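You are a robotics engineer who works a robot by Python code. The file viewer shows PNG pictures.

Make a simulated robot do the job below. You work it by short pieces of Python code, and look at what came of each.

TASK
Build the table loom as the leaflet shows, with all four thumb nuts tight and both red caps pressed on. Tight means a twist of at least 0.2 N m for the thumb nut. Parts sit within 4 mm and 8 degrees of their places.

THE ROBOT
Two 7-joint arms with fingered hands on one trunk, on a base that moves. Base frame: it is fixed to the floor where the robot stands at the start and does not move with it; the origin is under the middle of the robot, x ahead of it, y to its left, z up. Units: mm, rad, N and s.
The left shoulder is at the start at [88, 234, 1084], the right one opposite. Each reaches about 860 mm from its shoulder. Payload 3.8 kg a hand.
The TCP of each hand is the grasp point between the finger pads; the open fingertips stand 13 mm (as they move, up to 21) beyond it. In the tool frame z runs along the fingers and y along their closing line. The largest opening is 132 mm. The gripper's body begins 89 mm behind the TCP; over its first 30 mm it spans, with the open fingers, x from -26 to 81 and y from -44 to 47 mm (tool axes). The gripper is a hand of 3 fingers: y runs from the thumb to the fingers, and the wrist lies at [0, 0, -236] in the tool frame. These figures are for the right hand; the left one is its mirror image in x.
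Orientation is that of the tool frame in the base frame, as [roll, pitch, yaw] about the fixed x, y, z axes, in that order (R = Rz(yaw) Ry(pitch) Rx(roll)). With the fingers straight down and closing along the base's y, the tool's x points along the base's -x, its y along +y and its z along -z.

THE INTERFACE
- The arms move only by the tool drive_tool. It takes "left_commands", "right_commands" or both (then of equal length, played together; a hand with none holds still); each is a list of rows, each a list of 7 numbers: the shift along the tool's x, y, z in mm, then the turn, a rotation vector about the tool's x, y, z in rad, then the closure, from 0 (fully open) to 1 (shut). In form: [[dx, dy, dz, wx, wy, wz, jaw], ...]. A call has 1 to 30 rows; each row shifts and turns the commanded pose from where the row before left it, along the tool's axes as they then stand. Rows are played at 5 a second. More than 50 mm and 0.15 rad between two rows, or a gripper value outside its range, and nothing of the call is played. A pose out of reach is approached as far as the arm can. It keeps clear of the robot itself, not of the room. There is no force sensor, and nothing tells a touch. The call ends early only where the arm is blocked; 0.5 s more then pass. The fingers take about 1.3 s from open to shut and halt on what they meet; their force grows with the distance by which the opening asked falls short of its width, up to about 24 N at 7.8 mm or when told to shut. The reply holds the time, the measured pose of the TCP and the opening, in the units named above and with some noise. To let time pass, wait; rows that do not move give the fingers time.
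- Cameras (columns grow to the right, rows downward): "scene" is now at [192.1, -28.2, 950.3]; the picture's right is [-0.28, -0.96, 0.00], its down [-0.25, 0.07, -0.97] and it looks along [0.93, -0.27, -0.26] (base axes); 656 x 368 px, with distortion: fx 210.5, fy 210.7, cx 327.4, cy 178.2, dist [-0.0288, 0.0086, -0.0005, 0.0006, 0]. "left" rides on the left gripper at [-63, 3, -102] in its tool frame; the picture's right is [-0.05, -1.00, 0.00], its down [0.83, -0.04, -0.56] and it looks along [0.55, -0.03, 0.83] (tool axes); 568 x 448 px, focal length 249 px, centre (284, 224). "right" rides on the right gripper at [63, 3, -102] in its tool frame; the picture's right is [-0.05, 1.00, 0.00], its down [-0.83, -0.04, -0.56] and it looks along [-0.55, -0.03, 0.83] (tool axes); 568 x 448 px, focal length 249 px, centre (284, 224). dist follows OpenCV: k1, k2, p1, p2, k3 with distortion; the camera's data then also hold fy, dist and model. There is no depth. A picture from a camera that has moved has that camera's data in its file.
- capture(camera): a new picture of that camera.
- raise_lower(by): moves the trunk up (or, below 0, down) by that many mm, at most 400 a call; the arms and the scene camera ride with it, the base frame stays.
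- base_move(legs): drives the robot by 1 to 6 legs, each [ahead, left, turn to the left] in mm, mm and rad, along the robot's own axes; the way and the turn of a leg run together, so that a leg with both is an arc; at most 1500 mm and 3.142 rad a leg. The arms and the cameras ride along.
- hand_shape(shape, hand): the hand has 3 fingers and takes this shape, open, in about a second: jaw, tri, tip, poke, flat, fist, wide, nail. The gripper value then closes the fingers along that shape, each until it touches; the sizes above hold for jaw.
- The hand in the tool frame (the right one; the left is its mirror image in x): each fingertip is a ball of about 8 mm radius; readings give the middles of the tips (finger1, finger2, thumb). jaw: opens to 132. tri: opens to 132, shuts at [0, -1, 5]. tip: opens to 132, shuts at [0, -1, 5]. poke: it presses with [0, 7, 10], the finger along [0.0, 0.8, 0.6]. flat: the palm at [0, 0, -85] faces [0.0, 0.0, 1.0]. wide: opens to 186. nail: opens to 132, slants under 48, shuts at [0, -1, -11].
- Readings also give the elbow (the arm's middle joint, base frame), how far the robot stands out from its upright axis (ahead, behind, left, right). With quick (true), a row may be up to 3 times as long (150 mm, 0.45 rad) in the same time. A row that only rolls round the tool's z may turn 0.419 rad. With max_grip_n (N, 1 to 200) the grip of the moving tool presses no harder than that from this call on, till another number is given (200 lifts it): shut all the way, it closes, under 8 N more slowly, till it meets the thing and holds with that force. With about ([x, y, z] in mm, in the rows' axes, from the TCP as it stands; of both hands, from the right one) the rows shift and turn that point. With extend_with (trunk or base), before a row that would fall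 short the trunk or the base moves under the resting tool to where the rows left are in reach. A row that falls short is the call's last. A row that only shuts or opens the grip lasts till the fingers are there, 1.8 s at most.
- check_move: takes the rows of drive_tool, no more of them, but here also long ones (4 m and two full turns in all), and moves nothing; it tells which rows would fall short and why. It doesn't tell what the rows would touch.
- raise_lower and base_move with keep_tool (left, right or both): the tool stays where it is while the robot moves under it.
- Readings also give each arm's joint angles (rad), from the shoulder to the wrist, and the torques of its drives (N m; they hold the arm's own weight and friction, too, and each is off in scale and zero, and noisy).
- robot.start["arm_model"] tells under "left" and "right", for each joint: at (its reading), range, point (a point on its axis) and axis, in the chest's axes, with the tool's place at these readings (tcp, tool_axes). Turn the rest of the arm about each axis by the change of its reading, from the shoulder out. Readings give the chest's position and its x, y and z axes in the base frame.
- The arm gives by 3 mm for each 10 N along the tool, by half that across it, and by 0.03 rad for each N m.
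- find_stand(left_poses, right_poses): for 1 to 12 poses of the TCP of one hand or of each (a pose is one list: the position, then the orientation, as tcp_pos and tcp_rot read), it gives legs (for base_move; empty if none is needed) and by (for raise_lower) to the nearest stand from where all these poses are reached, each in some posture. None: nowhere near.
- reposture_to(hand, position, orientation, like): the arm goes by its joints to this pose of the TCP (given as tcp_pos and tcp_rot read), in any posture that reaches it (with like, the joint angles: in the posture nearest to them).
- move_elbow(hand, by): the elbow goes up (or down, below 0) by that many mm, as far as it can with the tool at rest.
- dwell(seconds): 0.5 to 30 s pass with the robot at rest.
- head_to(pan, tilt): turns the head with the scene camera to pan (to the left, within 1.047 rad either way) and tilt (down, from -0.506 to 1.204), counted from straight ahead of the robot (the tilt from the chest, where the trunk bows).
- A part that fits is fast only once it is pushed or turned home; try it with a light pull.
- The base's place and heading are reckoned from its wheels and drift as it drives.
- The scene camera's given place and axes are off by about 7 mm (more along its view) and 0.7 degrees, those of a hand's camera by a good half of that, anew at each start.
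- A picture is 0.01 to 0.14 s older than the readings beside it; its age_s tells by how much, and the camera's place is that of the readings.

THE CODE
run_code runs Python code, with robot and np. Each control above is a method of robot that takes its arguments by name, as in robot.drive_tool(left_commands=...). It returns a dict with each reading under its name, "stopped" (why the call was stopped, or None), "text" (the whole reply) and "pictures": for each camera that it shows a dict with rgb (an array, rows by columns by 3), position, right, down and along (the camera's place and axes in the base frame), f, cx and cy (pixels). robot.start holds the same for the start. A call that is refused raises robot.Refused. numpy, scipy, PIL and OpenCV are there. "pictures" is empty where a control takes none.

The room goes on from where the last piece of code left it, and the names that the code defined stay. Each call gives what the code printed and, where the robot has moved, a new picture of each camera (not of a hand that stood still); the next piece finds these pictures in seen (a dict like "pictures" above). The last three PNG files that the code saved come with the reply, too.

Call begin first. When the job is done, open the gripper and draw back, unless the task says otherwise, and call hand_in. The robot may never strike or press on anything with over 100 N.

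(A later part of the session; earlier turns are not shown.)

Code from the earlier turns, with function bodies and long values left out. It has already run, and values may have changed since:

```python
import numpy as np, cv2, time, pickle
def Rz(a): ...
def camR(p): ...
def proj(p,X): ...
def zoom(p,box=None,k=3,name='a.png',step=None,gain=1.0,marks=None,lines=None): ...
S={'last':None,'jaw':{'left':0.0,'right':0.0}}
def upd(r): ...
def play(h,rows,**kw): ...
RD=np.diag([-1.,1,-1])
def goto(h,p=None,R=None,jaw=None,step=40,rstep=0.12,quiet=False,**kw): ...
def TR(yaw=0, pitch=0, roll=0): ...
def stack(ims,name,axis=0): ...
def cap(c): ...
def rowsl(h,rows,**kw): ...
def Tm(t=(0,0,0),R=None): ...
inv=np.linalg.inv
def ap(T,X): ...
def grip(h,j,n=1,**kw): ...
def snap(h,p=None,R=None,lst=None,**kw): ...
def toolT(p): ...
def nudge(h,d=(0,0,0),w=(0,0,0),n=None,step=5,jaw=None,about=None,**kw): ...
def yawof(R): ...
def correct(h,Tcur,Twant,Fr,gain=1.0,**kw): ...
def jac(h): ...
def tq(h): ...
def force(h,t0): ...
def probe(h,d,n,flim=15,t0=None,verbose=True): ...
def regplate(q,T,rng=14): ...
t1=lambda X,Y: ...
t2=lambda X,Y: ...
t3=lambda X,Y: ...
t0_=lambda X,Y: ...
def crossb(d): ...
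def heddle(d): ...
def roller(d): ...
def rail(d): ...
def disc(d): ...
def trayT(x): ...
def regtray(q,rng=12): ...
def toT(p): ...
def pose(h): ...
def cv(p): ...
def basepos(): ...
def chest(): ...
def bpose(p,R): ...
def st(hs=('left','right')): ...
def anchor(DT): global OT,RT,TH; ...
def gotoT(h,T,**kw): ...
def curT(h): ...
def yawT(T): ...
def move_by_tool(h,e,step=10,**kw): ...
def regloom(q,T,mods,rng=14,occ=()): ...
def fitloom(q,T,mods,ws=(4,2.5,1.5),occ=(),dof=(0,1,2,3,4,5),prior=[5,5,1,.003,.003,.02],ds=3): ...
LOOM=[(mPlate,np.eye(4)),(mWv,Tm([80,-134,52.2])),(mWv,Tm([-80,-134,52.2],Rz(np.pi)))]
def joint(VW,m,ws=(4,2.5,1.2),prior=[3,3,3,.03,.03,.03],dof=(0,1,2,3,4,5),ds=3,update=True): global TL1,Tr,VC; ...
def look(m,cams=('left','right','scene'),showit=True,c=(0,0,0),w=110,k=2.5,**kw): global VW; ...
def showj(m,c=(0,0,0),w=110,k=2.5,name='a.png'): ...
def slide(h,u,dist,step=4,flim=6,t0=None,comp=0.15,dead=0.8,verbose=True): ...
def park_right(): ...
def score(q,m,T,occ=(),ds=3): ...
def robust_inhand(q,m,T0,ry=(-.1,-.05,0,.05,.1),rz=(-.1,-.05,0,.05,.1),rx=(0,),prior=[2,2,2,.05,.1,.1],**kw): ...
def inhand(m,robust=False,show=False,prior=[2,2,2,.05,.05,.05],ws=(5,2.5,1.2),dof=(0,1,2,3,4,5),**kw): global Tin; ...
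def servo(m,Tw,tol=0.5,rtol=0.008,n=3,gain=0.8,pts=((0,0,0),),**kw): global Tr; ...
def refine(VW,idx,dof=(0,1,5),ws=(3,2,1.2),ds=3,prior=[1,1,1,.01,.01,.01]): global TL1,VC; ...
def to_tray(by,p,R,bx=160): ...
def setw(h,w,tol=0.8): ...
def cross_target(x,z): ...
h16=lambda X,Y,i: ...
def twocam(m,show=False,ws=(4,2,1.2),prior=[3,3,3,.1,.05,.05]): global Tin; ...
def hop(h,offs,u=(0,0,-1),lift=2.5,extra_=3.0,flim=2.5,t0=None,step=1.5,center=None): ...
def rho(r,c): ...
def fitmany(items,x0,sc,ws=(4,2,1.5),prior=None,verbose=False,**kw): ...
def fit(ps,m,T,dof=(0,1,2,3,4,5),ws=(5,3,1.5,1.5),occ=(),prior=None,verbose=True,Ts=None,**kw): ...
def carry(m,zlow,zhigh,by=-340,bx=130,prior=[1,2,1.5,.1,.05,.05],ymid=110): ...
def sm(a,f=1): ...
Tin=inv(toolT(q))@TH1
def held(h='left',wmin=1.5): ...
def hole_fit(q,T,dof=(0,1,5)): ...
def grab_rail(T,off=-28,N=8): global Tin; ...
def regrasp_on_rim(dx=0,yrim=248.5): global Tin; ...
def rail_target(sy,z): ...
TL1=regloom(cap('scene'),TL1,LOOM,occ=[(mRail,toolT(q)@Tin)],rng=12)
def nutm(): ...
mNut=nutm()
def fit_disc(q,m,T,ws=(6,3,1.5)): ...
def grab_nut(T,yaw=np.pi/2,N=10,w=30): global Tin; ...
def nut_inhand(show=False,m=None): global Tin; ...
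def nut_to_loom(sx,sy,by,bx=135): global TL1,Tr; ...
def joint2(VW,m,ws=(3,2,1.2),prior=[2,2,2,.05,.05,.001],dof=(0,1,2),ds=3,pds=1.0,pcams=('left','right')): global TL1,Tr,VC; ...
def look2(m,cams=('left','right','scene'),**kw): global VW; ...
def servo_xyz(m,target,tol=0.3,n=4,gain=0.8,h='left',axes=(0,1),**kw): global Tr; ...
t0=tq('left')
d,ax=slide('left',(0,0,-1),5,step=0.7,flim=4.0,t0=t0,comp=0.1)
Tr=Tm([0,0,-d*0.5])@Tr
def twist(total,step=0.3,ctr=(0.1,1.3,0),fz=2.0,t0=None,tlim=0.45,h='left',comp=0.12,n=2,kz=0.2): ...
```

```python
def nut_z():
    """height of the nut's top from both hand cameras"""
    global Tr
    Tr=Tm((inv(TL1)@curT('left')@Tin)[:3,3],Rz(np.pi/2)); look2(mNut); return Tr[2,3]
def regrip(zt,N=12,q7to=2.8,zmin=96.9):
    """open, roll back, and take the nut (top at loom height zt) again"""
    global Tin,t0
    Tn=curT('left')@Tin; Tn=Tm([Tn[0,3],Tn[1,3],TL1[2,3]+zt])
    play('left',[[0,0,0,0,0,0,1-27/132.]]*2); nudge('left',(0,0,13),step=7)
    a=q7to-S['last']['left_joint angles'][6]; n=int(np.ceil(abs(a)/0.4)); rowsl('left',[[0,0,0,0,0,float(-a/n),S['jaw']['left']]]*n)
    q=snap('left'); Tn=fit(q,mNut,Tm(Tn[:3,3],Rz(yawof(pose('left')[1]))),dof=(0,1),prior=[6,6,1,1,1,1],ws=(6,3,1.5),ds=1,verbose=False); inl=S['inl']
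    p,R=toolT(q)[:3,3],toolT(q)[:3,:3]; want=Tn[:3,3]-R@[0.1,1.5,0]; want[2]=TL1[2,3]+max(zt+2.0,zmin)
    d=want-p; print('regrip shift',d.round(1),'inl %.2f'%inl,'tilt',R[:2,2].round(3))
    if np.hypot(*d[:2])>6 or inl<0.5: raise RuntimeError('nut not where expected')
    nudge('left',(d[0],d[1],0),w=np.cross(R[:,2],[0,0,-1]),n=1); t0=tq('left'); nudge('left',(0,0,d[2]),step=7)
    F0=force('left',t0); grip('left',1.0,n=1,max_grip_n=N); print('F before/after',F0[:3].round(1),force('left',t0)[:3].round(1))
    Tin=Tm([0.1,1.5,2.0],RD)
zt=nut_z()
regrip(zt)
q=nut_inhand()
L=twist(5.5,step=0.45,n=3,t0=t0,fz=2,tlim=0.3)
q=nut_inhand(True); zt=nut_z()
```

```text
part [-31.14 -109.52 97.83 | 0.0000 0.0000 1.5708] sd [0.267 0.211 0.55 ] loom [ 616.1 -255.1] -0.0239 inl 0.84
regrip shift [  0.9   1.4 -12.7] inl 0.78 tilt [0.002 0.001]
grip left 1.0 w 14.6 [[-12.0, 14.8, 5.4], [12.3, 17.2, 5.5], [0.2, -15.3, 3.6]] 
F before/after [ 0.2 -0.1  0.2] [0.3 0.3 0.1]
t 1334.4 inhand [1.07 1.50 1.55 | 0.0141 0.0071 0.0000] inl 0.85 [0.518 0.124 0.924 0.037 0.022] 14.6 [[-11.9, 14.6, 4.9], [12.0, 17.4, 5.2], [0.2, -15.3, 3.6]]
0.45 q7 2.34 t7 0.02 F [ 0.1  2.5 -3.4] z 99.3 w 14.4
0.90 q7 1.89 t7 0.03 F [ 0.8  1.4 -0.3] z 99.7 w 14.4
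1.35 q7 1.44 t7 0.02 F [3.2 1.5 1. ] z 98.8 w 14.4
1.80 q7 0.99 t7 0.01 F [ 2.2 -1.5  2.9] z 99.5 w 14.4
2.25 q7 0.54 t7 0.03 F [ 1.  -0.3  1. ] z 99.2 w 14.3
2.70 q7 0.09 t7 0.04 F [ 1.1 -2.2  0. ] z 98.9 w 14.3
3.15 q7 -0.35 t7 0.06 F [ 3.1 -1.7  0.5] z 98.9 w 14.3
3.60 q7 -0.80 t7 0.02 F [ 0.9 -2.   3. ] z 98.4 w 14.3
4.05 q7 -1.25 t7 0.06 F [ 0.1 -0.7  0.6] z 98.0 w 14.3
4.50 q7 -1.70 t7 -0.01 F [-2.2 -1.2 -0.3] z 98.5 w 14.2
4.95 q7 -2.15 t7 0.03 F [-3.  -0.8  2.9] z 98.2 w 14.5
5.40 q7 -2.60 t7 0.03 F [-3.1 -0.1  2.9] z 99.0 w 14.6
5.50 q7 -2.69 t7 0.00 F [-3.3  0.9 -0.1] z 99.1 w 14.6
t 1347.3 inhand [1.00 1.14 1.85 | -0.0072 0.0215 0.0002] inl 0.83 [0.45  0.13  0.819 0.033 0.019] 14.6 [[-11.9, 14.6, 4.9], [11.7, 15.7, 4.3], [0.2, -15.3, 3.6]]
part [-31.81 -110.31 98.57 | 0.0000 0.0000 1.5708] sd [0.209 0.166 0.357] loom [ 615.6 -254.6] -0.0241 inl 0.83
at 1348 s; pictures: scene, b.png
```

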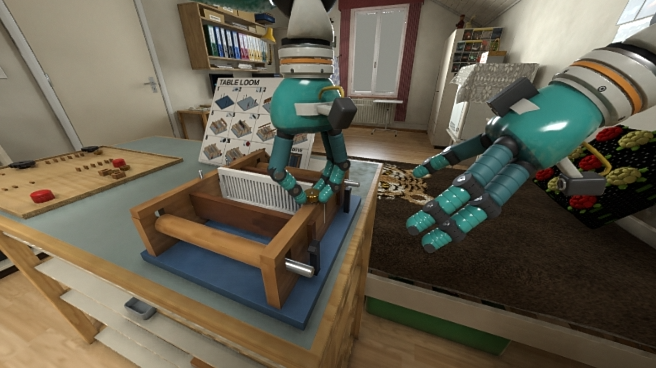

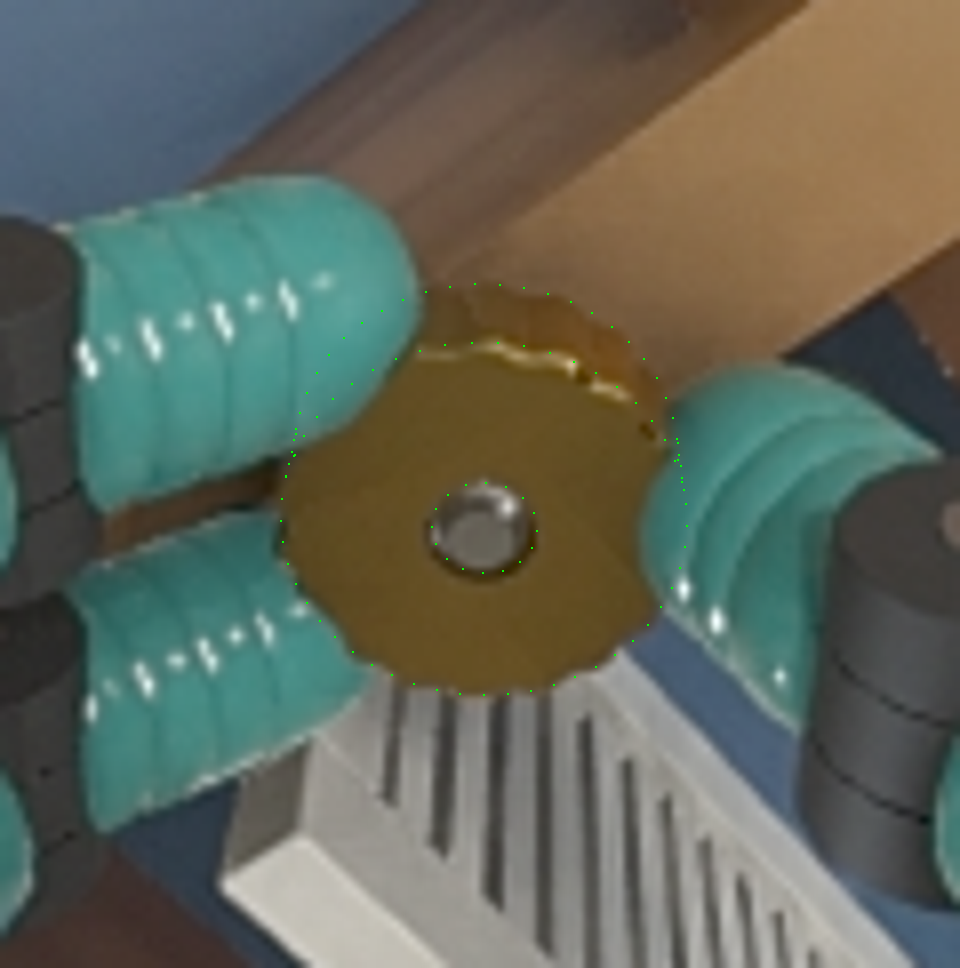

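```python
turned=3.9+5.5
for k in range(2):
    regrip(98.3-turned/(2*np.pi),N=16)
    L=twist(5.5,step=0.45,n=3,t0=t0,fz=1.5,tlim=0.15); turned+=L[-1,0]
    if L[-1,0]<5.4: break
q=nut_inhand(True); print(turned)
```

```text
regrip shift [  1.2   1.4 -12.1] inl 0.76 tilt [ 0.003 -0.001]
grip left 1.0 w 13.4 [[-12.0, 15.1, 4.9], [11.8, 16.4, 5.8], [0.4, -16.2, 4.9]] 
F before/after [0.3 0.  0.5] [ 0.8  0.4 -1. ]
0.45 q7 2.35 t7 0.05 F [ 3.1  0.6 -0.8] z 98.3 w 14.0
0.90 q7 1.89 t7 -0.05 F [ 1.7 -0.3 -0.5] z 96.9 w 14.4
1.35 q7 1.44 t7 -0.03 F [ 1.2 -0.7  0.1] z 97.9 w 14.4
1.80 q7 0.99 t7 -0.05 F [ 1.2 -2.5 -0.2] z 97.5 w 14.4
2.25 q7 0.54 t7 0.00 F [ 0.7 -3.5 -1.6] z 96.4 w 14.4
2.70 q7 0.09 t7 0.00 F [-0.3 -1.1  2.6] z 97.4 w 14.4
3.15 q7 -0.36 t7 -0.06 F [-1.8 -3.5  0. ] z 97.2 w 14.5
3.60 q7 -0.81 t7 -0.02 F [-2.  -3.3  0.7] z 97.1 w 14.5
4.05 q7 -1.25 t7 -0.07 F [-0.8 -0.4  2.1] z 97.2 w 14.5
4.50 q7 -1.70 t7 -0.08 F [-3.4  1.8  2.8] z 97.8 w 14.5
4.95 q7 -2.15 t7 -0.08 F [-0.4  2.2 -0.9] z 97.6 w 14.6
5.40 q7 -2.60 t7 -0.06 F [-0.2  2.4  1.4] z 96.4 w 14.6
5.50 q7 -2.70 t7 -0.06 F [-0.6  0.6  2.2] z 96.4 w 14.6
regrip shift [  1.5   0.9 -10. ] inl 0.79 tilt [-0.001  0.   ]
grip left 1.0 w 15.9 [[-12.2, 15.8, 4.4], [12.2, 15.3, 5.1], [-0.1, -15.5, 4.5]] 
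F before/after [-0.6 -0.1  0.8] [ 0.1  0.2 -1.1]
0.45 q7 2.35 t7 0.05 F [ 2.6 -0.3 -5.4] z 97.8 w 15.8
0.90 q7 1.90 t7 -0.03 F [ 2.7 -0.2 -4.2] z 98.4 w 15.4
1.35 q7 1.44 t7 -0.02 F [ 0.8 -3.  -1.4] z 98.2 w 15.4
1.80 q7 1.00 t7 0.05 F [-0.  -2.1 -0.1] z 98.7 w 15.5
2.25 q7 0.55 t7 -0.01 F [ 2.7 -0.4  0.1] z 98.2 w 16.0
2.70 q7 0.10 t7 -0.05 F [-0.9 -3.4  0. ] z 98.2 w 16.1
3.15 q7 -0.35 t7 -0.02 F [-2.7 -2.6  0.6] z 96.9 w 16.1
3.60 q7 -0.79 t7 -0.06 F [-3.2 -0.9  3. ] z 97.9 w 16.0
4.05 q7 -1.24 t7 -0.03 F [-3.5  0.8  1.4] z 96.8 w 16.0
4.50 q7 -1.69 t7 -0.03 F [-3.1 -0.4  3.5] z 95.9 w 15.3
4.95 q7 -2.14 t7 -0.06 F [-1.8  2.1  2.5] z 97.0 w 15.1
5.40 q7 -2.59 t7 -0.05 F [0.8 2.5 1.4] z 96.0 w 15.1
5.50 q7 -2.69 t7 -0.07 F [ 0.1 -0.6 -1.5] z 96.0 w 15.0
t 1390.9 inhand [0.29 1.82 2.56 | 0.0087 0.0126 0.0000] inl 0.82 [0.401 0.159 0.764 0.042 0.02 ] 15.0 [[-11.9, 15.2, 3.5], [11.5, 15.2, 5.0], [-0.4, -15.4, 4.1]]
20.4
at 1391 s; pictures: scene, b.png
```

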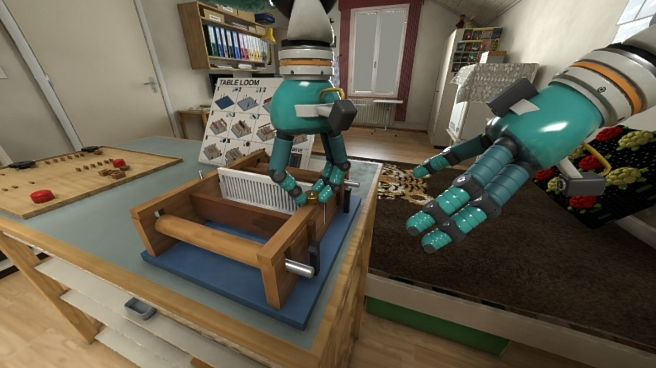

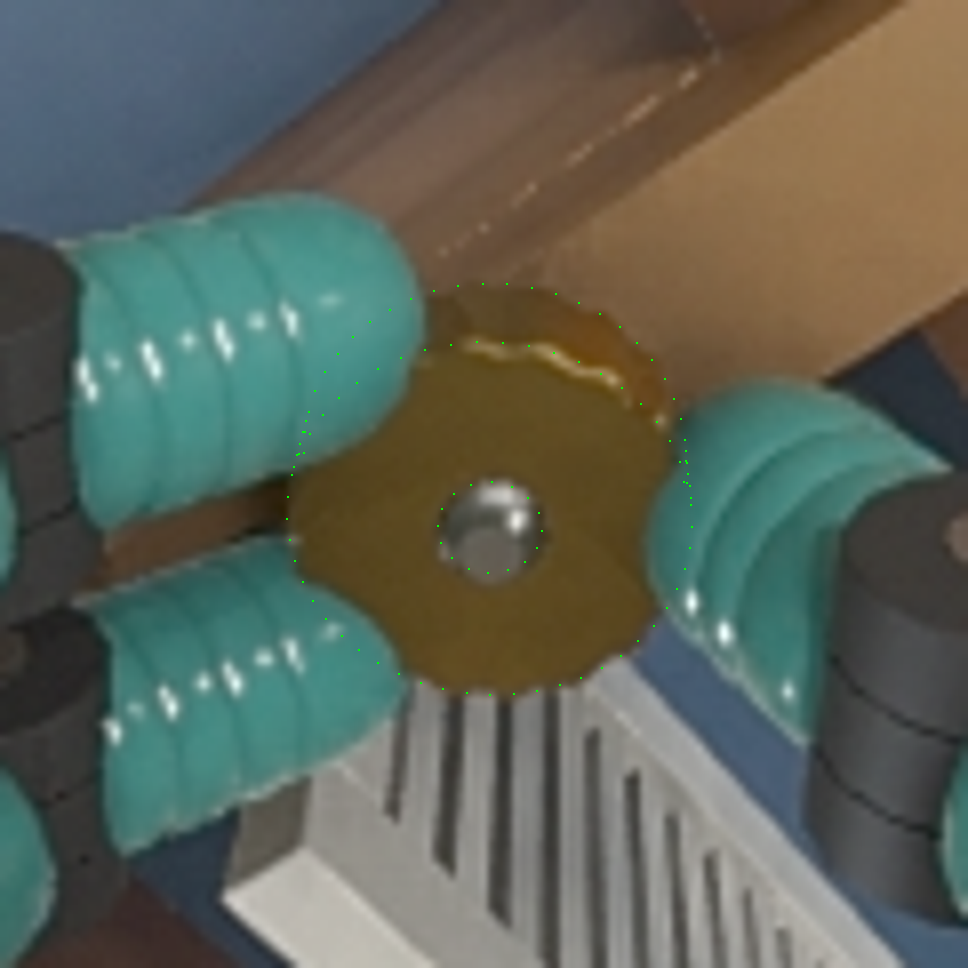

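```python
regrip(94.6,N=22,zmin=96.6)
q=nut_inhand()
L=twist(5.4,step=0.3,n=2,t0=t0,fz=1.5,tlim=0.15,comp=0.06); turned+=L[-1,0]
q=nut_inhand(True); print(turned)
```

```text
regrip shift [  0.8   1.4 -12.5] inl 0.75 tilt [ 0.001 -0.002]
grip left 1.0 w 14.3 [[-11.4, 15.0, 4.9], [12.5, 14.5, 4.7], [-0.2, -15.0, 4.4]] 
F before/after [-0.4  0.2  1.2] [ 0.   1.5 -7.8]
t 1400.5 inhand [0.12 1.96 1.52 | -0.0235 0.0045 0.0000] inl 0.69 [0.457 0.177 0.846 0.042 0.02 ] 14.2 [[-11.4, 15.0, 4.9], [12.5, 14.5, 4.7], [-0.2, -15.0, 4.4]]
0.30 q7 2.49 t7 0.02 F [-1.3  2.6 -5.9] z 96.3 w 14.1
0.60 q7 2.19 t7 -0.04 F [ 2.6  0.3 -4.9] z 96.2 w 14.1
0.90 q7 1.88 t7 -0.14 F [ 3.1  1.2 -2. ] z 97.2 w 14.2
1.20 q7 1.62 t7 -0.89 F [-1.3  8.5 -1.7] z 95.6 w 13.6
t 1404.0 inhand [1.07 2.43 0.31 | -0.0161 0.0391 -0.0004] inl 0.77 [0.743 0.337 1.201 0.08  0.068] 13.4 [[-12.0, 8.9, 2.6], [12.6, 19.0, 6.3], [-0.2, -15.0, 4.4]]
21.599999999999998
at 1404 s; pictures: scene, left, b.png
```

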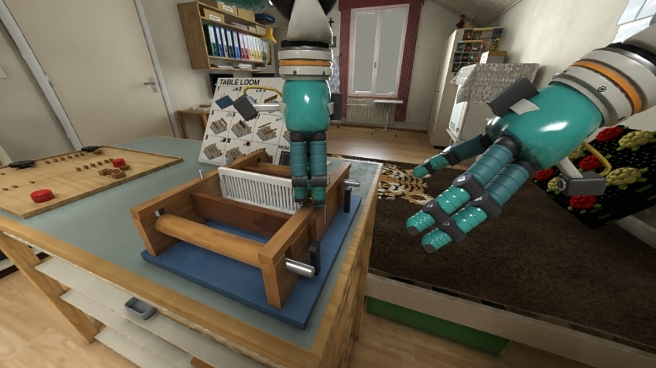

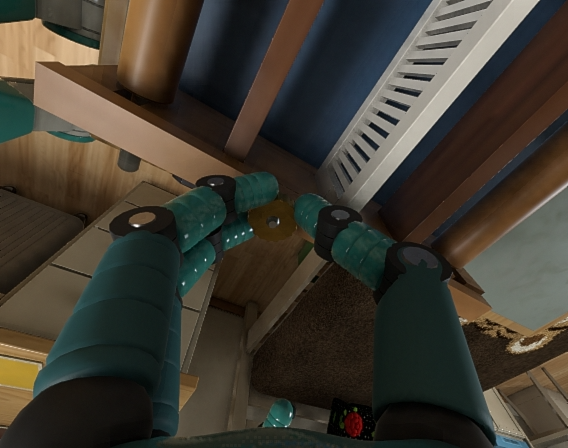

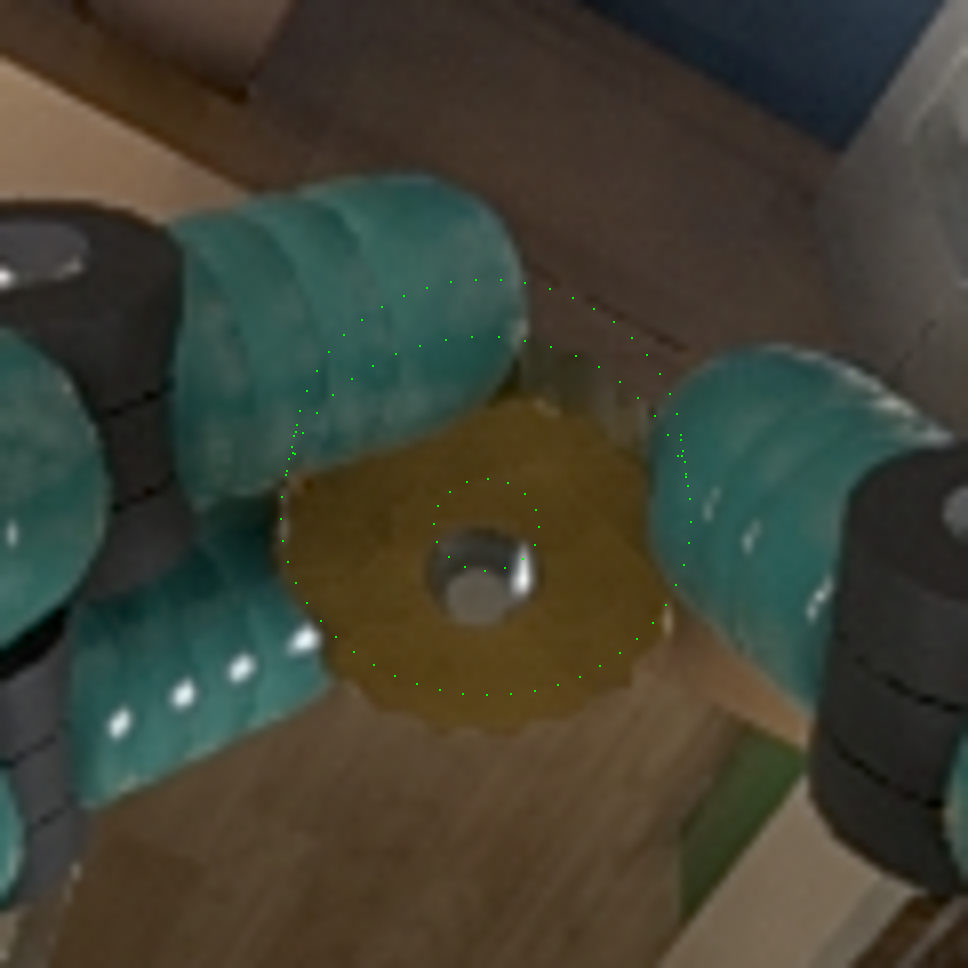

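```python
s0=cap('scene'); r0=cap('right')
play('left',[[0,0,0,0,0,0,1-27/132.]]*2); print(force('left',t0).round(2), tq('left')[6]-t0[6])
nudge('left',(0,0,25),step=6); print(force('left',t0).round(2))
q=snap('left'); r=cap('right'); s=cap('scene')
Tr=Tm([-31.5,-110,94.5],Rz(np.pi/2)); VW=[q,r,s]; joint2(VW,mNut,pcams=('left','right','scene'))
P=ap(TL1,[-32,-110,88])
def zc_(v,P,w,k,g=1.7): c=proj(v,P); return zoom(v,np.r_[c-w,c+w],k,None,gain=g)
stack([stack([zc_(r0,P,35,8),zc_(s0,P,35,8)],None,1),stack([zc_(r,P,35,8),zc_(s,P,35,8)],None,1)],'b.png')
showj(mNut,c=(0,0,-10),w=50,k=5)
```

```text
[-0.71 -1.25  0.18  0.02  0.07 -0.01] 0.08
[-0.48 -0.09 -0.57 -0.03  0.02  0.01]
part [-31.27 -109.66 95.22 | 0.0000 0.0000 1.5708] sd [0.096 0.095 0.135] loom [ 616.5 -254.1] -0.0245 inl 0.83
at 1408 s; pictures: scene, left, b.png, a.png
```

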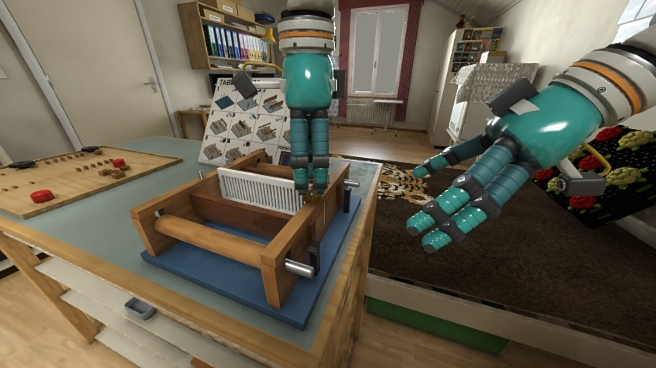

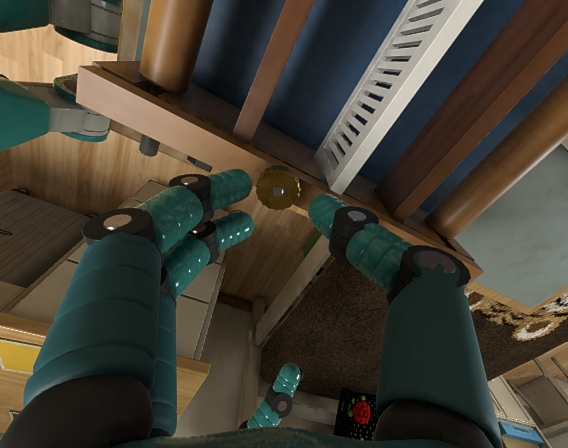

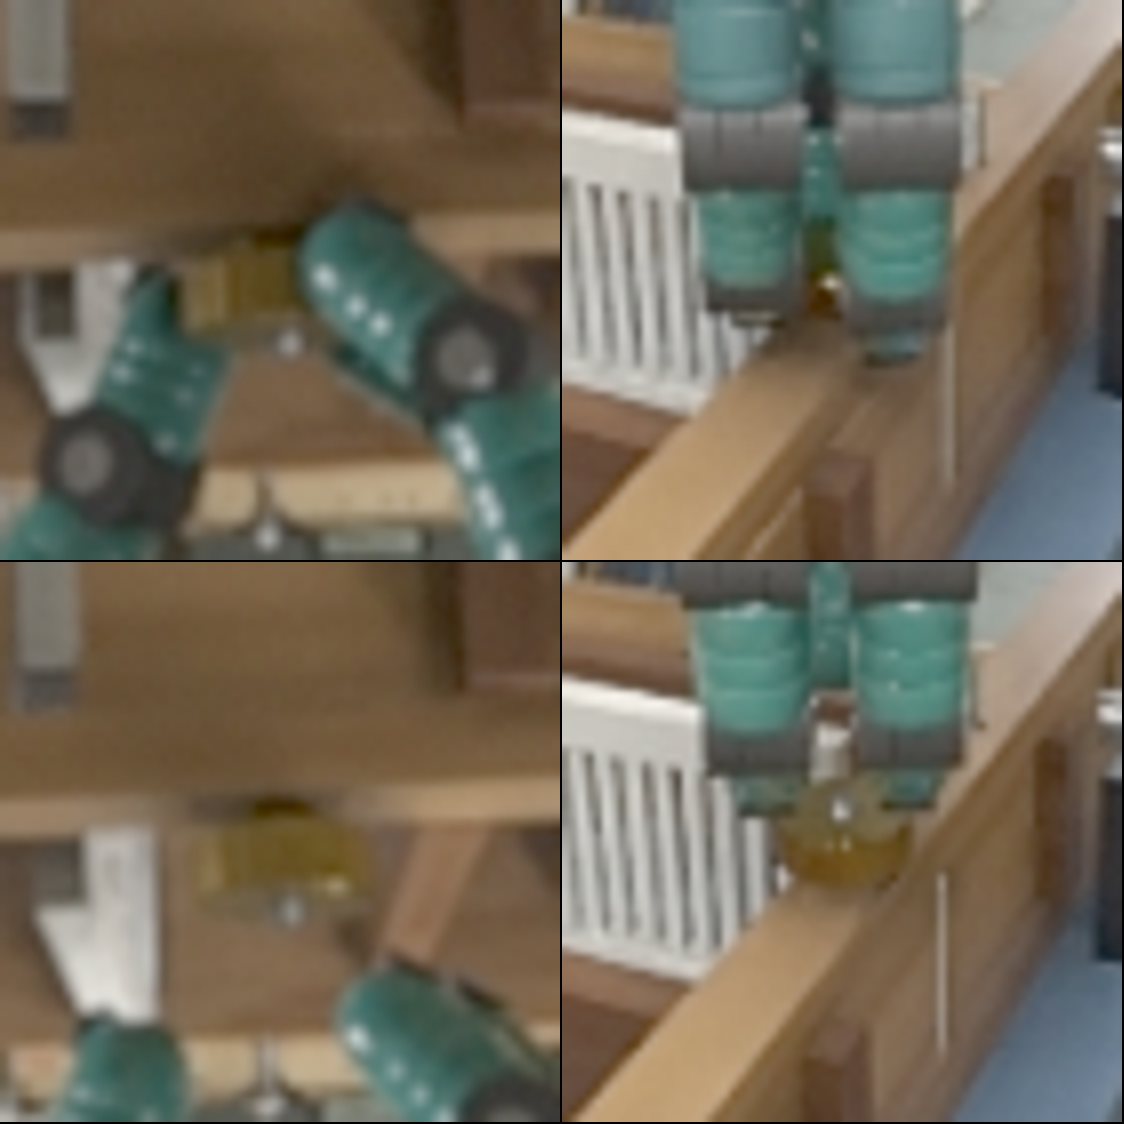

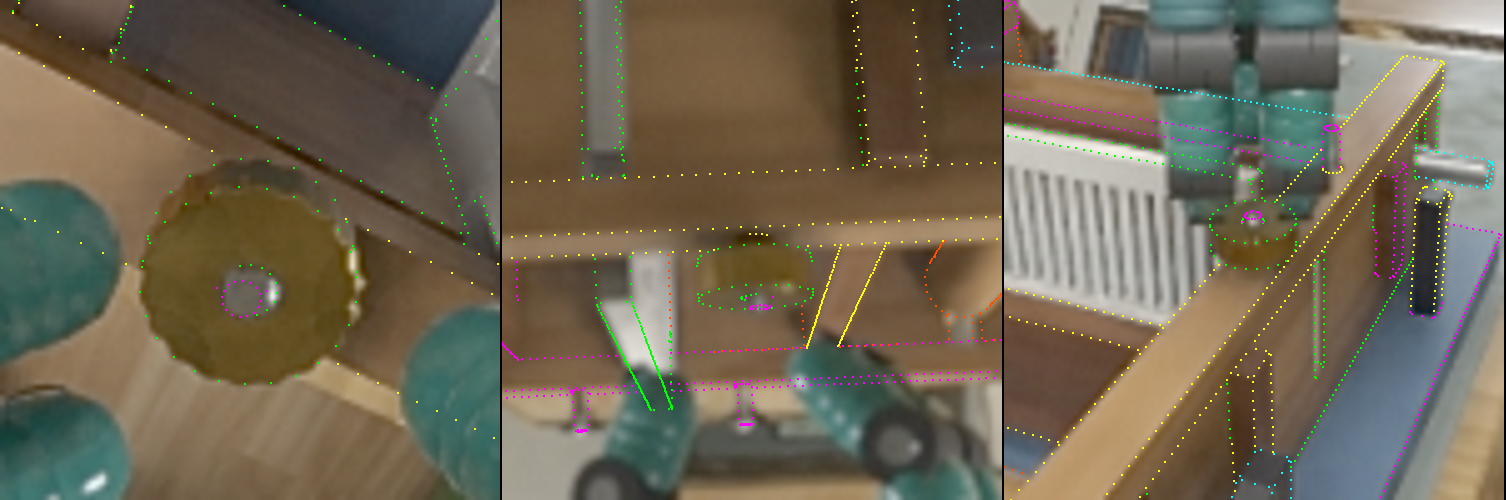

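```python
def take_nut(xy,zt,yaw,N=22,ztcp=None,above=13):
    """hand is open and above: turn to the yaw, centre on the nut by sight, go down and close"""
    global Tin,t0
    a=(yaw-yawof(pose('left')[1])); q7=S['last']['left_joint angles'][6]
    a=min((a+k*2*np.pi for k in(-1,0,1)),key=lambda b:abs(b)+100*(abs(q7+b)>2.92))
    if abs(a)>0.02: n=int(np.ceil(abs(a)/0.4)); rowsl('left',[[0,0,0,0,0,float(-a/n),S['jaw']['left']]]*n)
    q=snap('left'); Tn=fit(q,mNut,Tm(ap(TL1,[*xy,zt]),Rz(yaw)),dof=(0,1),prior=[6,6,1,1,1,1],ws=(6,3,1.5),ds=1,verbose=False); inl=S['inl']
    p,R=toolT(q)[:3,3],toolT(q)[:3,:3]; want=Tn[:3,3]-R@[0.1,1.6,0]; want[2]=TL1[2,3]+(zt+2.2 if ztcp is None else ztcp)
    d=want-p; print('take shift',d.round(1),'inl %.2f'%inl,'tilt',R[:2,2].round(3))
    if np.hypot(*d[:2])>7 or inl<0.5: raise RuntimeError('nut not where expected')
    nudge('left',(d[0],d[1],0),w=np.cross(R[:,2],[0,0,-1]),n=1); t0=tq('left'); nudge('left',(0,0,d[2]),step=7)
    F0=force('left',t0); z0=np.mean([ap(inv(TL1),cap('left')['tcp'][0])[2] for i in range(2)])
    grip('left',1.0,n=1,max_grip_n=N); print('z %.1f'%z0,'F before/after',F0[:3].round(1),force('left',t0)[:3].round(1))
    Tin=Tm([0.1,1.6,2.2],RD)
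take_nut((-31.5,-109.8),95.0,1.42,N=20,ztcp=97.4)
qa=nut_inhand()
L=twist(1.2,step=0.05,n=1,t0=t0,fz=0,kz=0,tlim=0.38,comp=0.0)
qb=nut_inhand(); stack([zoom(v,(215,150,335,270),6,None,gain=1.6) for v in (qa,qb)],'b.png',1)
```

```text
take shift [  1.2  -1.6 -23.2] inl 0.74 tilt [ 0. -0.]
grip left 1.0 w 17.6 [[-11.7, 14.6, 4.9], [11.5, 16.7, 4.6], [-0.1, -17.6, 4.1]] 
z 96.2 F before/after [-0.8  0.3  4.3] [-0.6 -0.   3.8]
t 1412.5 inhand [0.55 0.69 2.14 | -0.0340 0.0068 0.0000] inl 0.78 [0.367 0.101 0.66  0.027 0.017] 17.5 [[-11.3, 13.5, 5.0], [11.7, 14.5, 5.1], [0.0, -17.3, 2.7]]
0.05 q7 0.97 t7 -0.10 F [ 0.2 -0.1  1.6] z 94.2 w 16.9
0.10 q7 0.92 t7 -0.04 F [ 0.6 -0.6 -2.8] z 94.4 w 16.8
0.15 q7 0.88 t7 -0.04 F [ 0.  -0.6 -2.7] z 94.5 w 16.8
0.20 q7 0.83 t7 -0.06 F [-0.4 -0.5 -2.6] z 94.5 w 16.8
0.25 q7 0.77 t7 -0.06 F [-0.6 -0.5 -2.4] z 94.5 w 16.7
0.30 q7 0.72 t7 -0.07 F [ 0.  -0.5 -3.2] z 94.5 w 16.7
0.35 q7 0.67 t7 -0.11 F [-0.  -0.4 -2.7] z 94.5 w 16.7
0.40 q7 0.63 t7 -0.07 F [-0.4 -0.5 -2.2] z 94.5 w 16.7
0.45 q7 0.57 t7 -0.04 F [-0.4 -0.4 -2.2] z 94.5 w 16.7
0.50 q7 0.53 t7 -0.09 F [-0.3 -0.3 -2.4] z 96.6 w 16.7
0.55 q7 0.48 t7 -0.07 F [-0.4 -0.5 -2.4] z 96.6 w 16.7
0.60 q7 0.43 t7 -0.04 F [-0.3 -1.  -2.9] z 96.5 w 16.7
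0.65 q7 0.38 t7 -0.09 F [-0.6 -0.4 -3. ] z 96.5 w 16.8
0.70 q7 0.32 t7 -0.08 F [-0.3 -0.6 -3. ] z 96.5 w 16.7
0.75 q7 0.29 t7 -0.09 F [ 0.1 -0.2 -3.8] z 96.5 w 16.7
0.80 q7 0.23 t7 -0.09 F [-2.9 -1.2 -2.6] z 96.5 w 16.7
0.85 q7 0.18 t7 -0.06 F [-3.  -1.5 -4.9] z 96.7 w 16.4
0.90 q7 0.13 t7 -0.03 F [-3.2 -1.1 -3. ] z 96.6 w 16.4
0.95 q7 0.07 t7 -0.09 F [-3.8  0.1 -3. ] z 96.5 w 16.4
1.00 q7 0.03 t7 -0.07 F [-3.5  0.6 -3.9] z 96.4 w 16.3
1.05 q7 -0.02 t7 -0.09 F [-3.7  0.4 -3.7] z 97.4 w 16.3
1.10 q7 -0.07 t7 -0.07 F [-3.6 -0.9 -2.5] z 97.5 w 16.3
1.15 q7 -0.12 t7 -0.06 F [-3.8 -0.2 -2.8] z 97.5 w 16.3
1.20 q7 -0.17 t7 -0.08 F [-1.2 -0.1 -5.3] z 97.8 w 16.3
t 1424.9 inhand [0.46 0.80 2.17 | -0.0046 -0.0094 0.0002] inl 0.87 [0.31  0.08  0.581 0.022 0.016] 16.3 [[-11.3, 13.5, 5.0], [11.7, 14.5, 5.1], [-0.4, -16.3, 3.3]]
at 1425 s; pictures: scene, left, b.png
```

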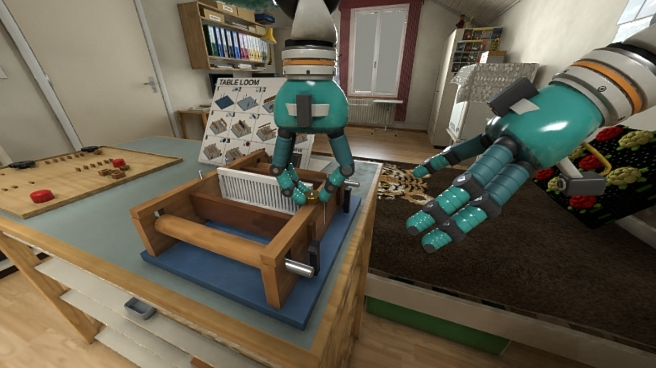

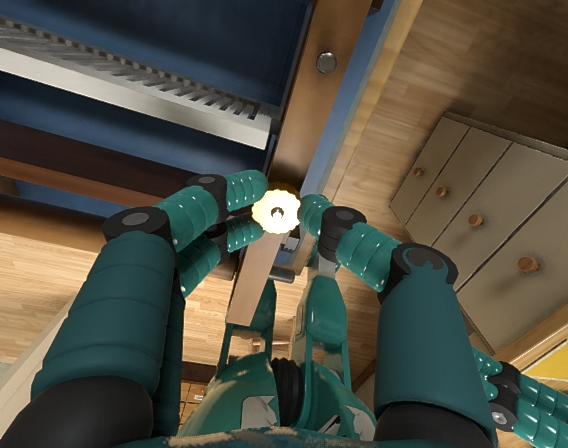

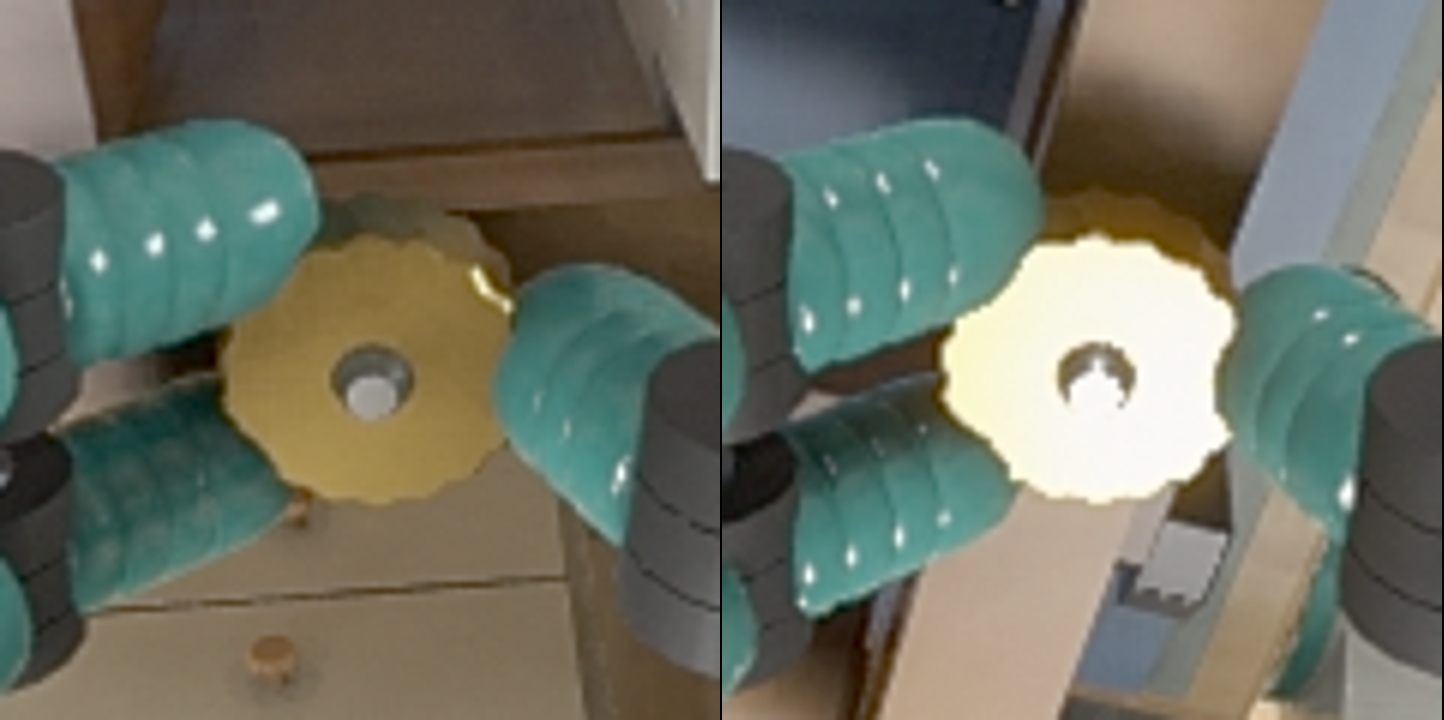

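```python
def tcpL(i=0,m=None,**kw):
    look2(m,**kw); a,b=VW[i],VC[i]; return inv(TL1)@Tm(b['position'],camR(b))@inv(Tm(a['position'],camR(a)))@toolT(a)
T=tcpL(); print(T[:3,3], force('left',t0).round(1))
T=tcpL(); print(T[:3,3])
```

```text
loom [ 615.2 -254.8] -0.0251 inl 0.80
[ -29.545 -110.511   97.999] [-1.1 -0.4 -6.6  0.   0.   0. ]
loom [ 615.2 -254.8] -0.0250 inl 0.79
[ -29.541 -110.508   98.028]
at 1426 s; pictures: scene
```

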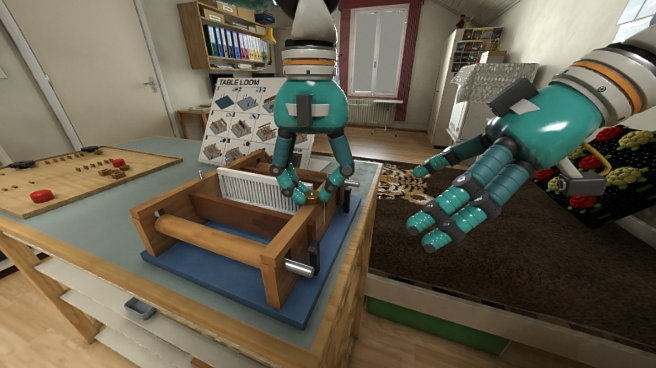

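```python
nudge('left',(0,0,-0.6),n=1); turned+=1.2
L=twist(2.55,step=0.15,n=1,t0=t0,fz=0,kz=0,tlim=0.2,comp=0.05); turned+=L[-1,0]
qb=nut_inhand(True)
```

```text
0.15 q7 -0.32 t7 -0.06 F [-1.8 -0.3 -3. ] z 97.5 w 16.4
0.30 q7 -0.47 t7 -0.07 F [-1.6 -0.9 -2.8] z 95.6 w 16.4
0.45 q7 -0.61 t7 -0.14 F [-1.4 -0.5 -2.7] z 95.8 w 16.3
0.60 q7 -0.77 t7 -0.07 F [-3.  -1.  -2.8] z 96.9 w 15.9
0.75 q7 -0.92 t7 -0.07 F [-3.3 -0.3 -3.1] z 96.8 w 15.9
0.90 q7 -1.07 t7 -0.08 F [-1.7  1.7 -3.2] z 96.8 w 15.9
1.05 q7 -1.22 t7 -0.09 F [-0.9 -0.4 -3. ] z 96.8 w 15.9
1.20 q7 -1.36 t7 -0.13 F [-0.5 -0.7 -2.6] z 96.8 w 15.9
1.35 q7 -1.51 t7 -0.10 F [-0.4 -0.  -1.9] z 96.9 w 15.9
1.50 q7 -1.67 t7 -0.12 F [-0.3 -0.1 -2.2] z 96.8 w 15.9
1.65 q7 -1.82 t7 -0.14 F [-0.1  0.5 -3.3] z 96.8 w 16.0
1.80 q7 -1.97 t7 -0.15 F [-0.4 -0.  -2. ] z 96.8 w 16.0
1.95 q7 -2.12 t7 -0.14 F [-0.7  1.8 -2.2] z 96.8 w 16.0
2.10 q7 -2.27 t7 -0.11 F [-0.2  0.2 -3.1] z 95.8 w 16.0
2.25 q7 -2.42 t7 -0.12 F [-0.   0.2 -2.4] z 95.8 w 16.0
2.40 q7 -2.56 t7 -0.15 F [ 0.1 -2.3 -2.5] z 95.6 w 16.2
2.55 q7 -2.71 t7 -0.17 F [-0.2 -1.2 -2.1] z 95.5 w 16.2
t 1436.2 inhand [-0.08 0.63 1.50 | -0.0176 -0.0549 0.0002] inl 0.77 [0.404 0.157 0.768 0.033 0.019] 16.2 [[-12.0, 14.1, 4.7], [11.8, 14.5, 3.6], [0.1, -14.8, 3.1]]
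at 1436 s; pictures: scene, left, b.png
```

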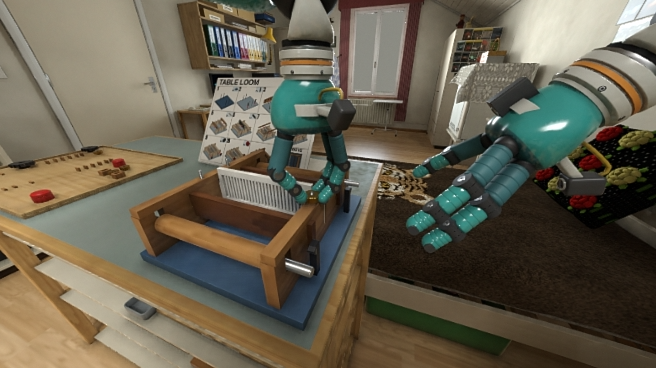

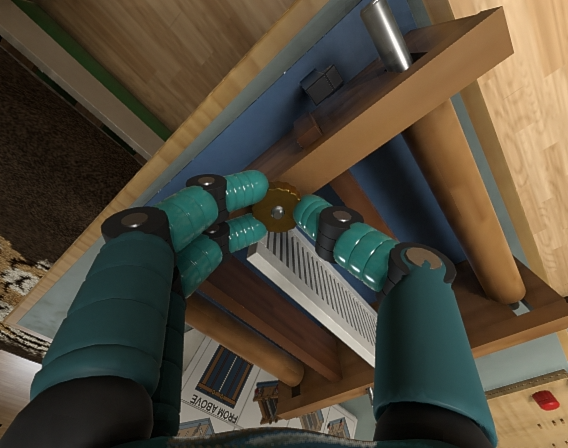

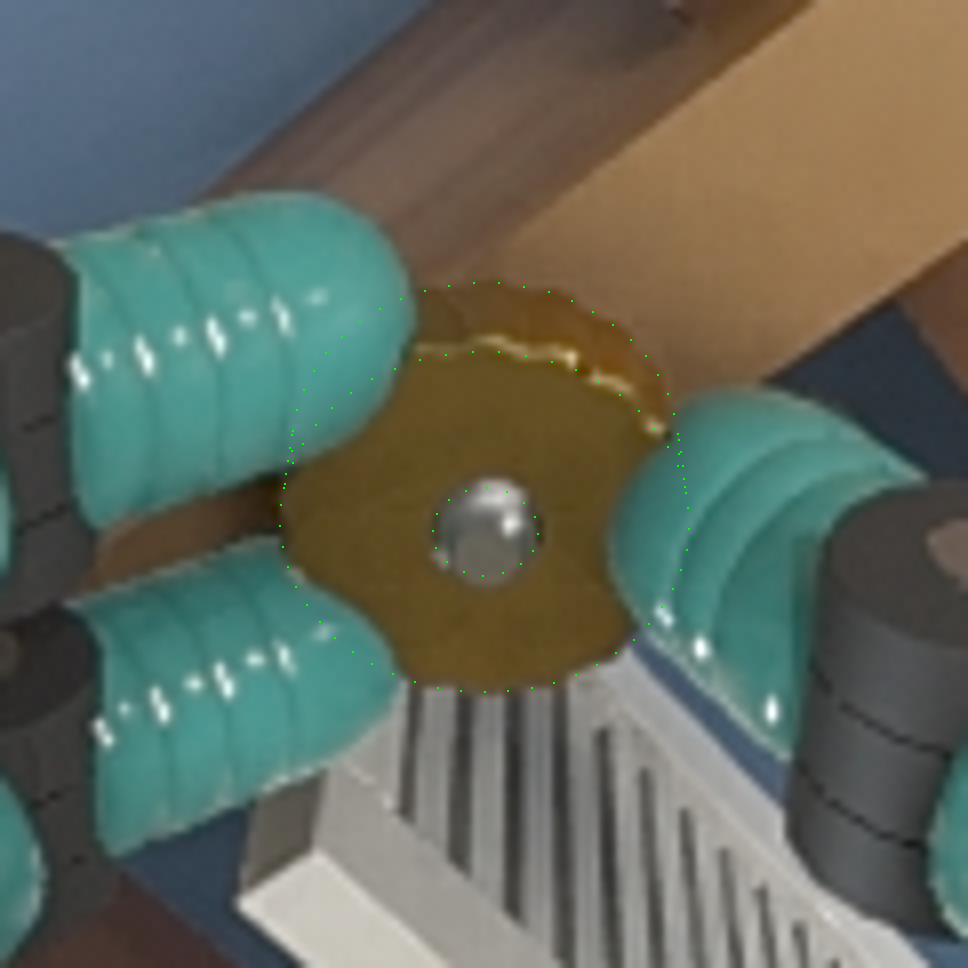

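```python
def reopen(up=13):
    play('left',[[0,0,0,0,0,0,1-27/132.]]*2); nudge('left',(0,0,up),step=7)
def take_nut(xy,zt,yaw,N=22,ztcp=None):
    """hand is open and above: turn to the yaw, centre on the nut by sight, go down and close"""
    global Tin,t0,Tr,b7
    a=(yaw+0.1-yawof(pose('left')[1])); q7=S['last']['left_joint angles'][6]
    a=min((a+k*2*np.pi for k in(-1,0,1)),key=lambda b:abs(b)+100*(abs(q7+b)>2.95))
    if abs(a)>0.02: n=int(np.ceil(abs(a)/0.4)); rowsl('left',[[0,0,0,0,0,float(-a/n),S['jaw']['left']]]*n)
    bs=[]
    for i in range(2): rowsl('left',[[0,0,0,0,0,0.05,S['jaw']['left']]]); bs.append(tq('left')[6])
    Tr=Tm([*xy,zt],Rz(np.pi/2)); T=tcpL(m=mNut,ws=(5,2.5,1.2),prior=[2,2,.5,1,1,1]); bs+=[tq('left')[6]]
    want=Tr[:3,3]-T[:3,:3]@[0.1,1.3,0]; want[2]=(Tr[2,3]+2.2 if ztcp is None else ztcp)
    d=want-T[:3,3]; R=T[:3,:3]; print('take shift',d.round(1),'tilt',R[:2,2].round(3))
    if np.hypot(*d[:2])>7 or S['inl']<0.6: raise RuntimeError('nut not where expected')
    d=TL1[:3,:3]@d; nudge('left',(d[0],d[1],0),w=np.cross(R[:,2],[0,0,-1]),n=1); t0=tq('left'); bs.append(t0[6]); t0[6]=np.mean(bs); nudge('left',(0,0,d[2]),step=7)
    F0=force('left',t0)
    if F0[2]>2.5: nudge('left',(0,0,0.3*F0[2]),n=1)
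    grip('left',1.0,n=1,max_grip_n=N); print('base7',np.round(bs,2),'F before/after',F0[:3].round(1),force('left',t0)[:3].round(1))
    Tin=Tm([0.1,1.3,2.2],RD)
reopen()
take_nut((-31.3,-109.8),94.7,1.45,N=20,ztcp=97.2)
L=twist(3.6,step=0.15,n=1,t0=t0,fz=0,kz=0,tlim=0.36,comp=0.05); turned+=L[-1,0]
qb=nut_inhand(True)
```

```text
part [-30.91 -109.74 94.83 | 0.0000 0.0000 1.5708] sd [0.11  0.085 0.153] loom [ 616.4 -254.3] -0.0246 inl 0.82
take shift [  2.7  -0.6 -12.3] tilt [ 0.004 -0.002]
grip left 1.0 w 16.8 [[-11.5, 14.7, 4.9], [11.8, 15.5, 5.1], [0.6, -16.8, 3.7]] 
base7 [-0.12 -0.1  -0.06 -0.16] F before/after [-0.   0.2  0.3] [0.1 1.2 0.1]
0.15 q7 0.90 t7 -0.06 F [2.  2.9 0.6] z 97.2 w 16.8
0.30 q7 0.75 t7 -0.05 F [ 0.6 -1.5 -1.4] z 97.9 w 15.9
0.45 q7 0.61 t7 -0.13 F [ 0.5 -2.5 -1.8] z 98.1 w 15.8
0.60 q7 0.46 t7 -0.15 F [-1.2 -3.3 -1.5] z 98.0 w 15.8
0.75 q7 0.31 t7 -0.17 F [-0.6 -1.7 -1.8] z 96.9 w 15.9
0.90 q7 0.15 t7 -0.17 F [-3.  -1.6 -2.1] z 96.8 w 16.0
1.05 q7 0.01 t7 -0.21 F [-3.1 -1.6  0.4] z 96.6 w 16.1
1.20 q7 -0.14 t7 -0.24 F [-3.6 -0.7 -2.9] z 96.2 w 16.1
1.35 q7 -0.29 t7 -0.26 F [-3.7 -1.1 -2. ] z 96.3 w 16.1
1.50 q7 -0.44 t7 -0.27 F [-3.  -1.3 -1.5] z 97.6 w 16.3
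1.65 q7 -0.58 t7 -0.29 F [-3.5 -0.7 -1. ] z 97.5 w 16.3
1.80 q7 -0.73 t7 -0.33 F [-3.  -1.1 -1.7] z 97.0 w 16.3
1.95 q7 -0.88 t7 -0.32 F [-3.1 -0.9 -1.6] z 97.0 w 15.9
2.10 q7 -1.02 t7 -0.39 F [-4.2  1.  -2.5] z 96.2 w 15.9
t 1453.7 inhand [-1.22 1.81 2.70 | 0.0087 -0.0188 0.0000] inl 0.74 [0.395 0.118 0.751 0.036 0.018] 15.9 [[-12.3, 16.1, 4.8], [12.0, 12.9, 3.4], [0.3, -15.6, 4.2]]
at 1454 s; pictures: scene, left, b.png
```

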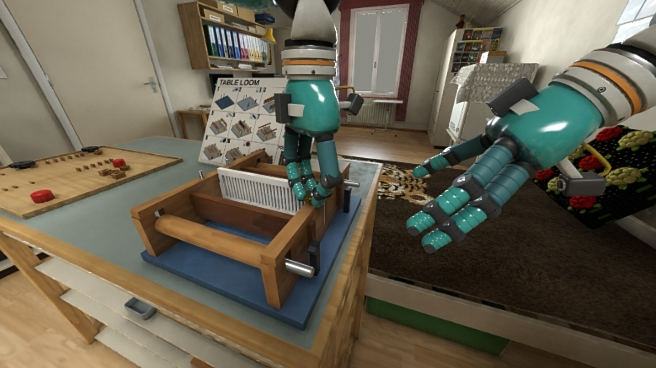

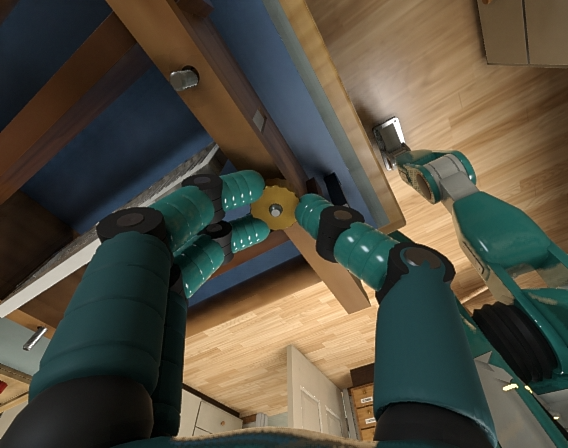

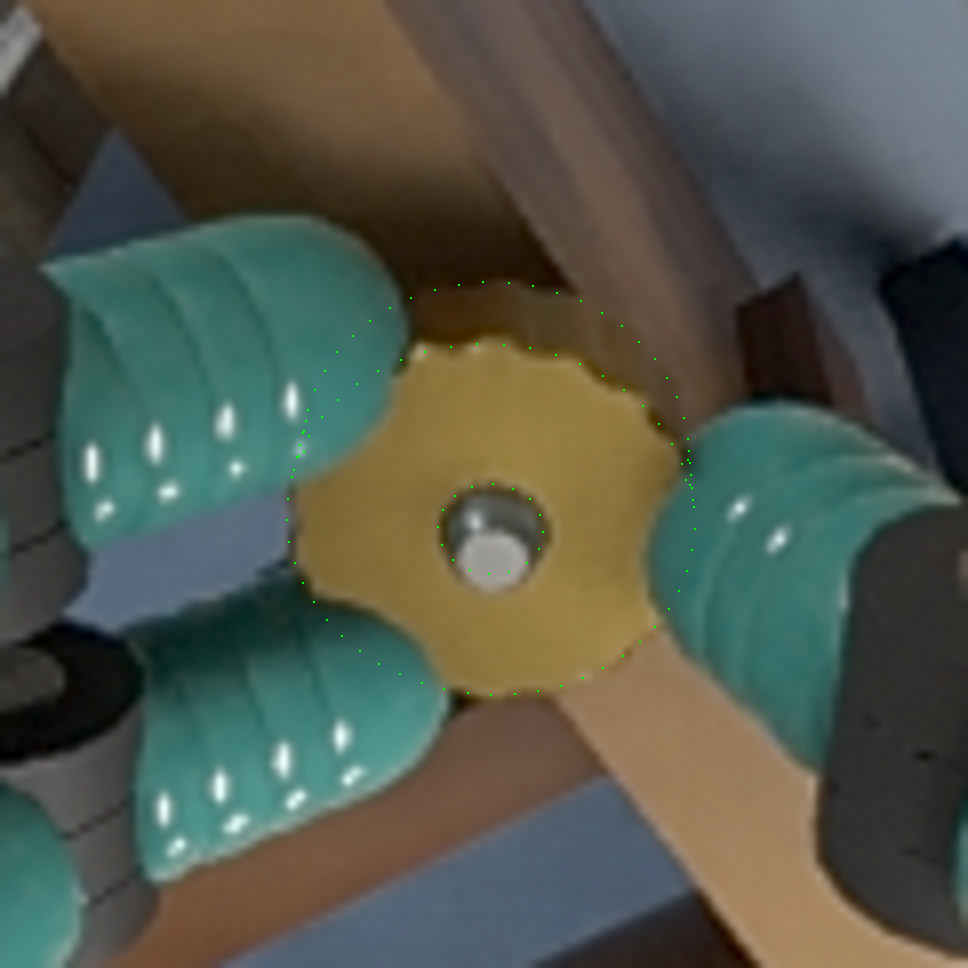

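```python
def avg7(n=4):
    v=[]
    for i in range(n): upd(robot.dwell(seconds=0.5)); v.append(tq('left')[6])
    return np.round(v,2)
a=avg7(); play('left',[[0,0,0,0,0,0,1-27/132.]]*2); b=avg7(); print(a,b,a.mean()-b.mean())
nudge('left',(0,0,40),step=8)
goto('left',None,TR(np.pi/2),quiet=True)
Tr=Tm([-31.3,-109.8,94.6],Rz(np.pi/2)); look2(mNut,pcams=('left','right','scene')); LOOM.append((mNut,Tr.copy())); showj(mNut,c=(0,0,-10),w=50,k=5); print(turned)
```

```text
[-0.45 -0.46 -0.48 -0.47] [-0.11 -0.1  -0.1  -0.13] -0.355
part [-31.50 -109.98 94.59 | 0.0000 0.0000 1.5708] sd [0.099 0.099 0.147] loom [ 616.  -254.1] -0.0251 inl 0.82
27.449999999999996
at 1465 s; pictures: scene, left, a.png
```

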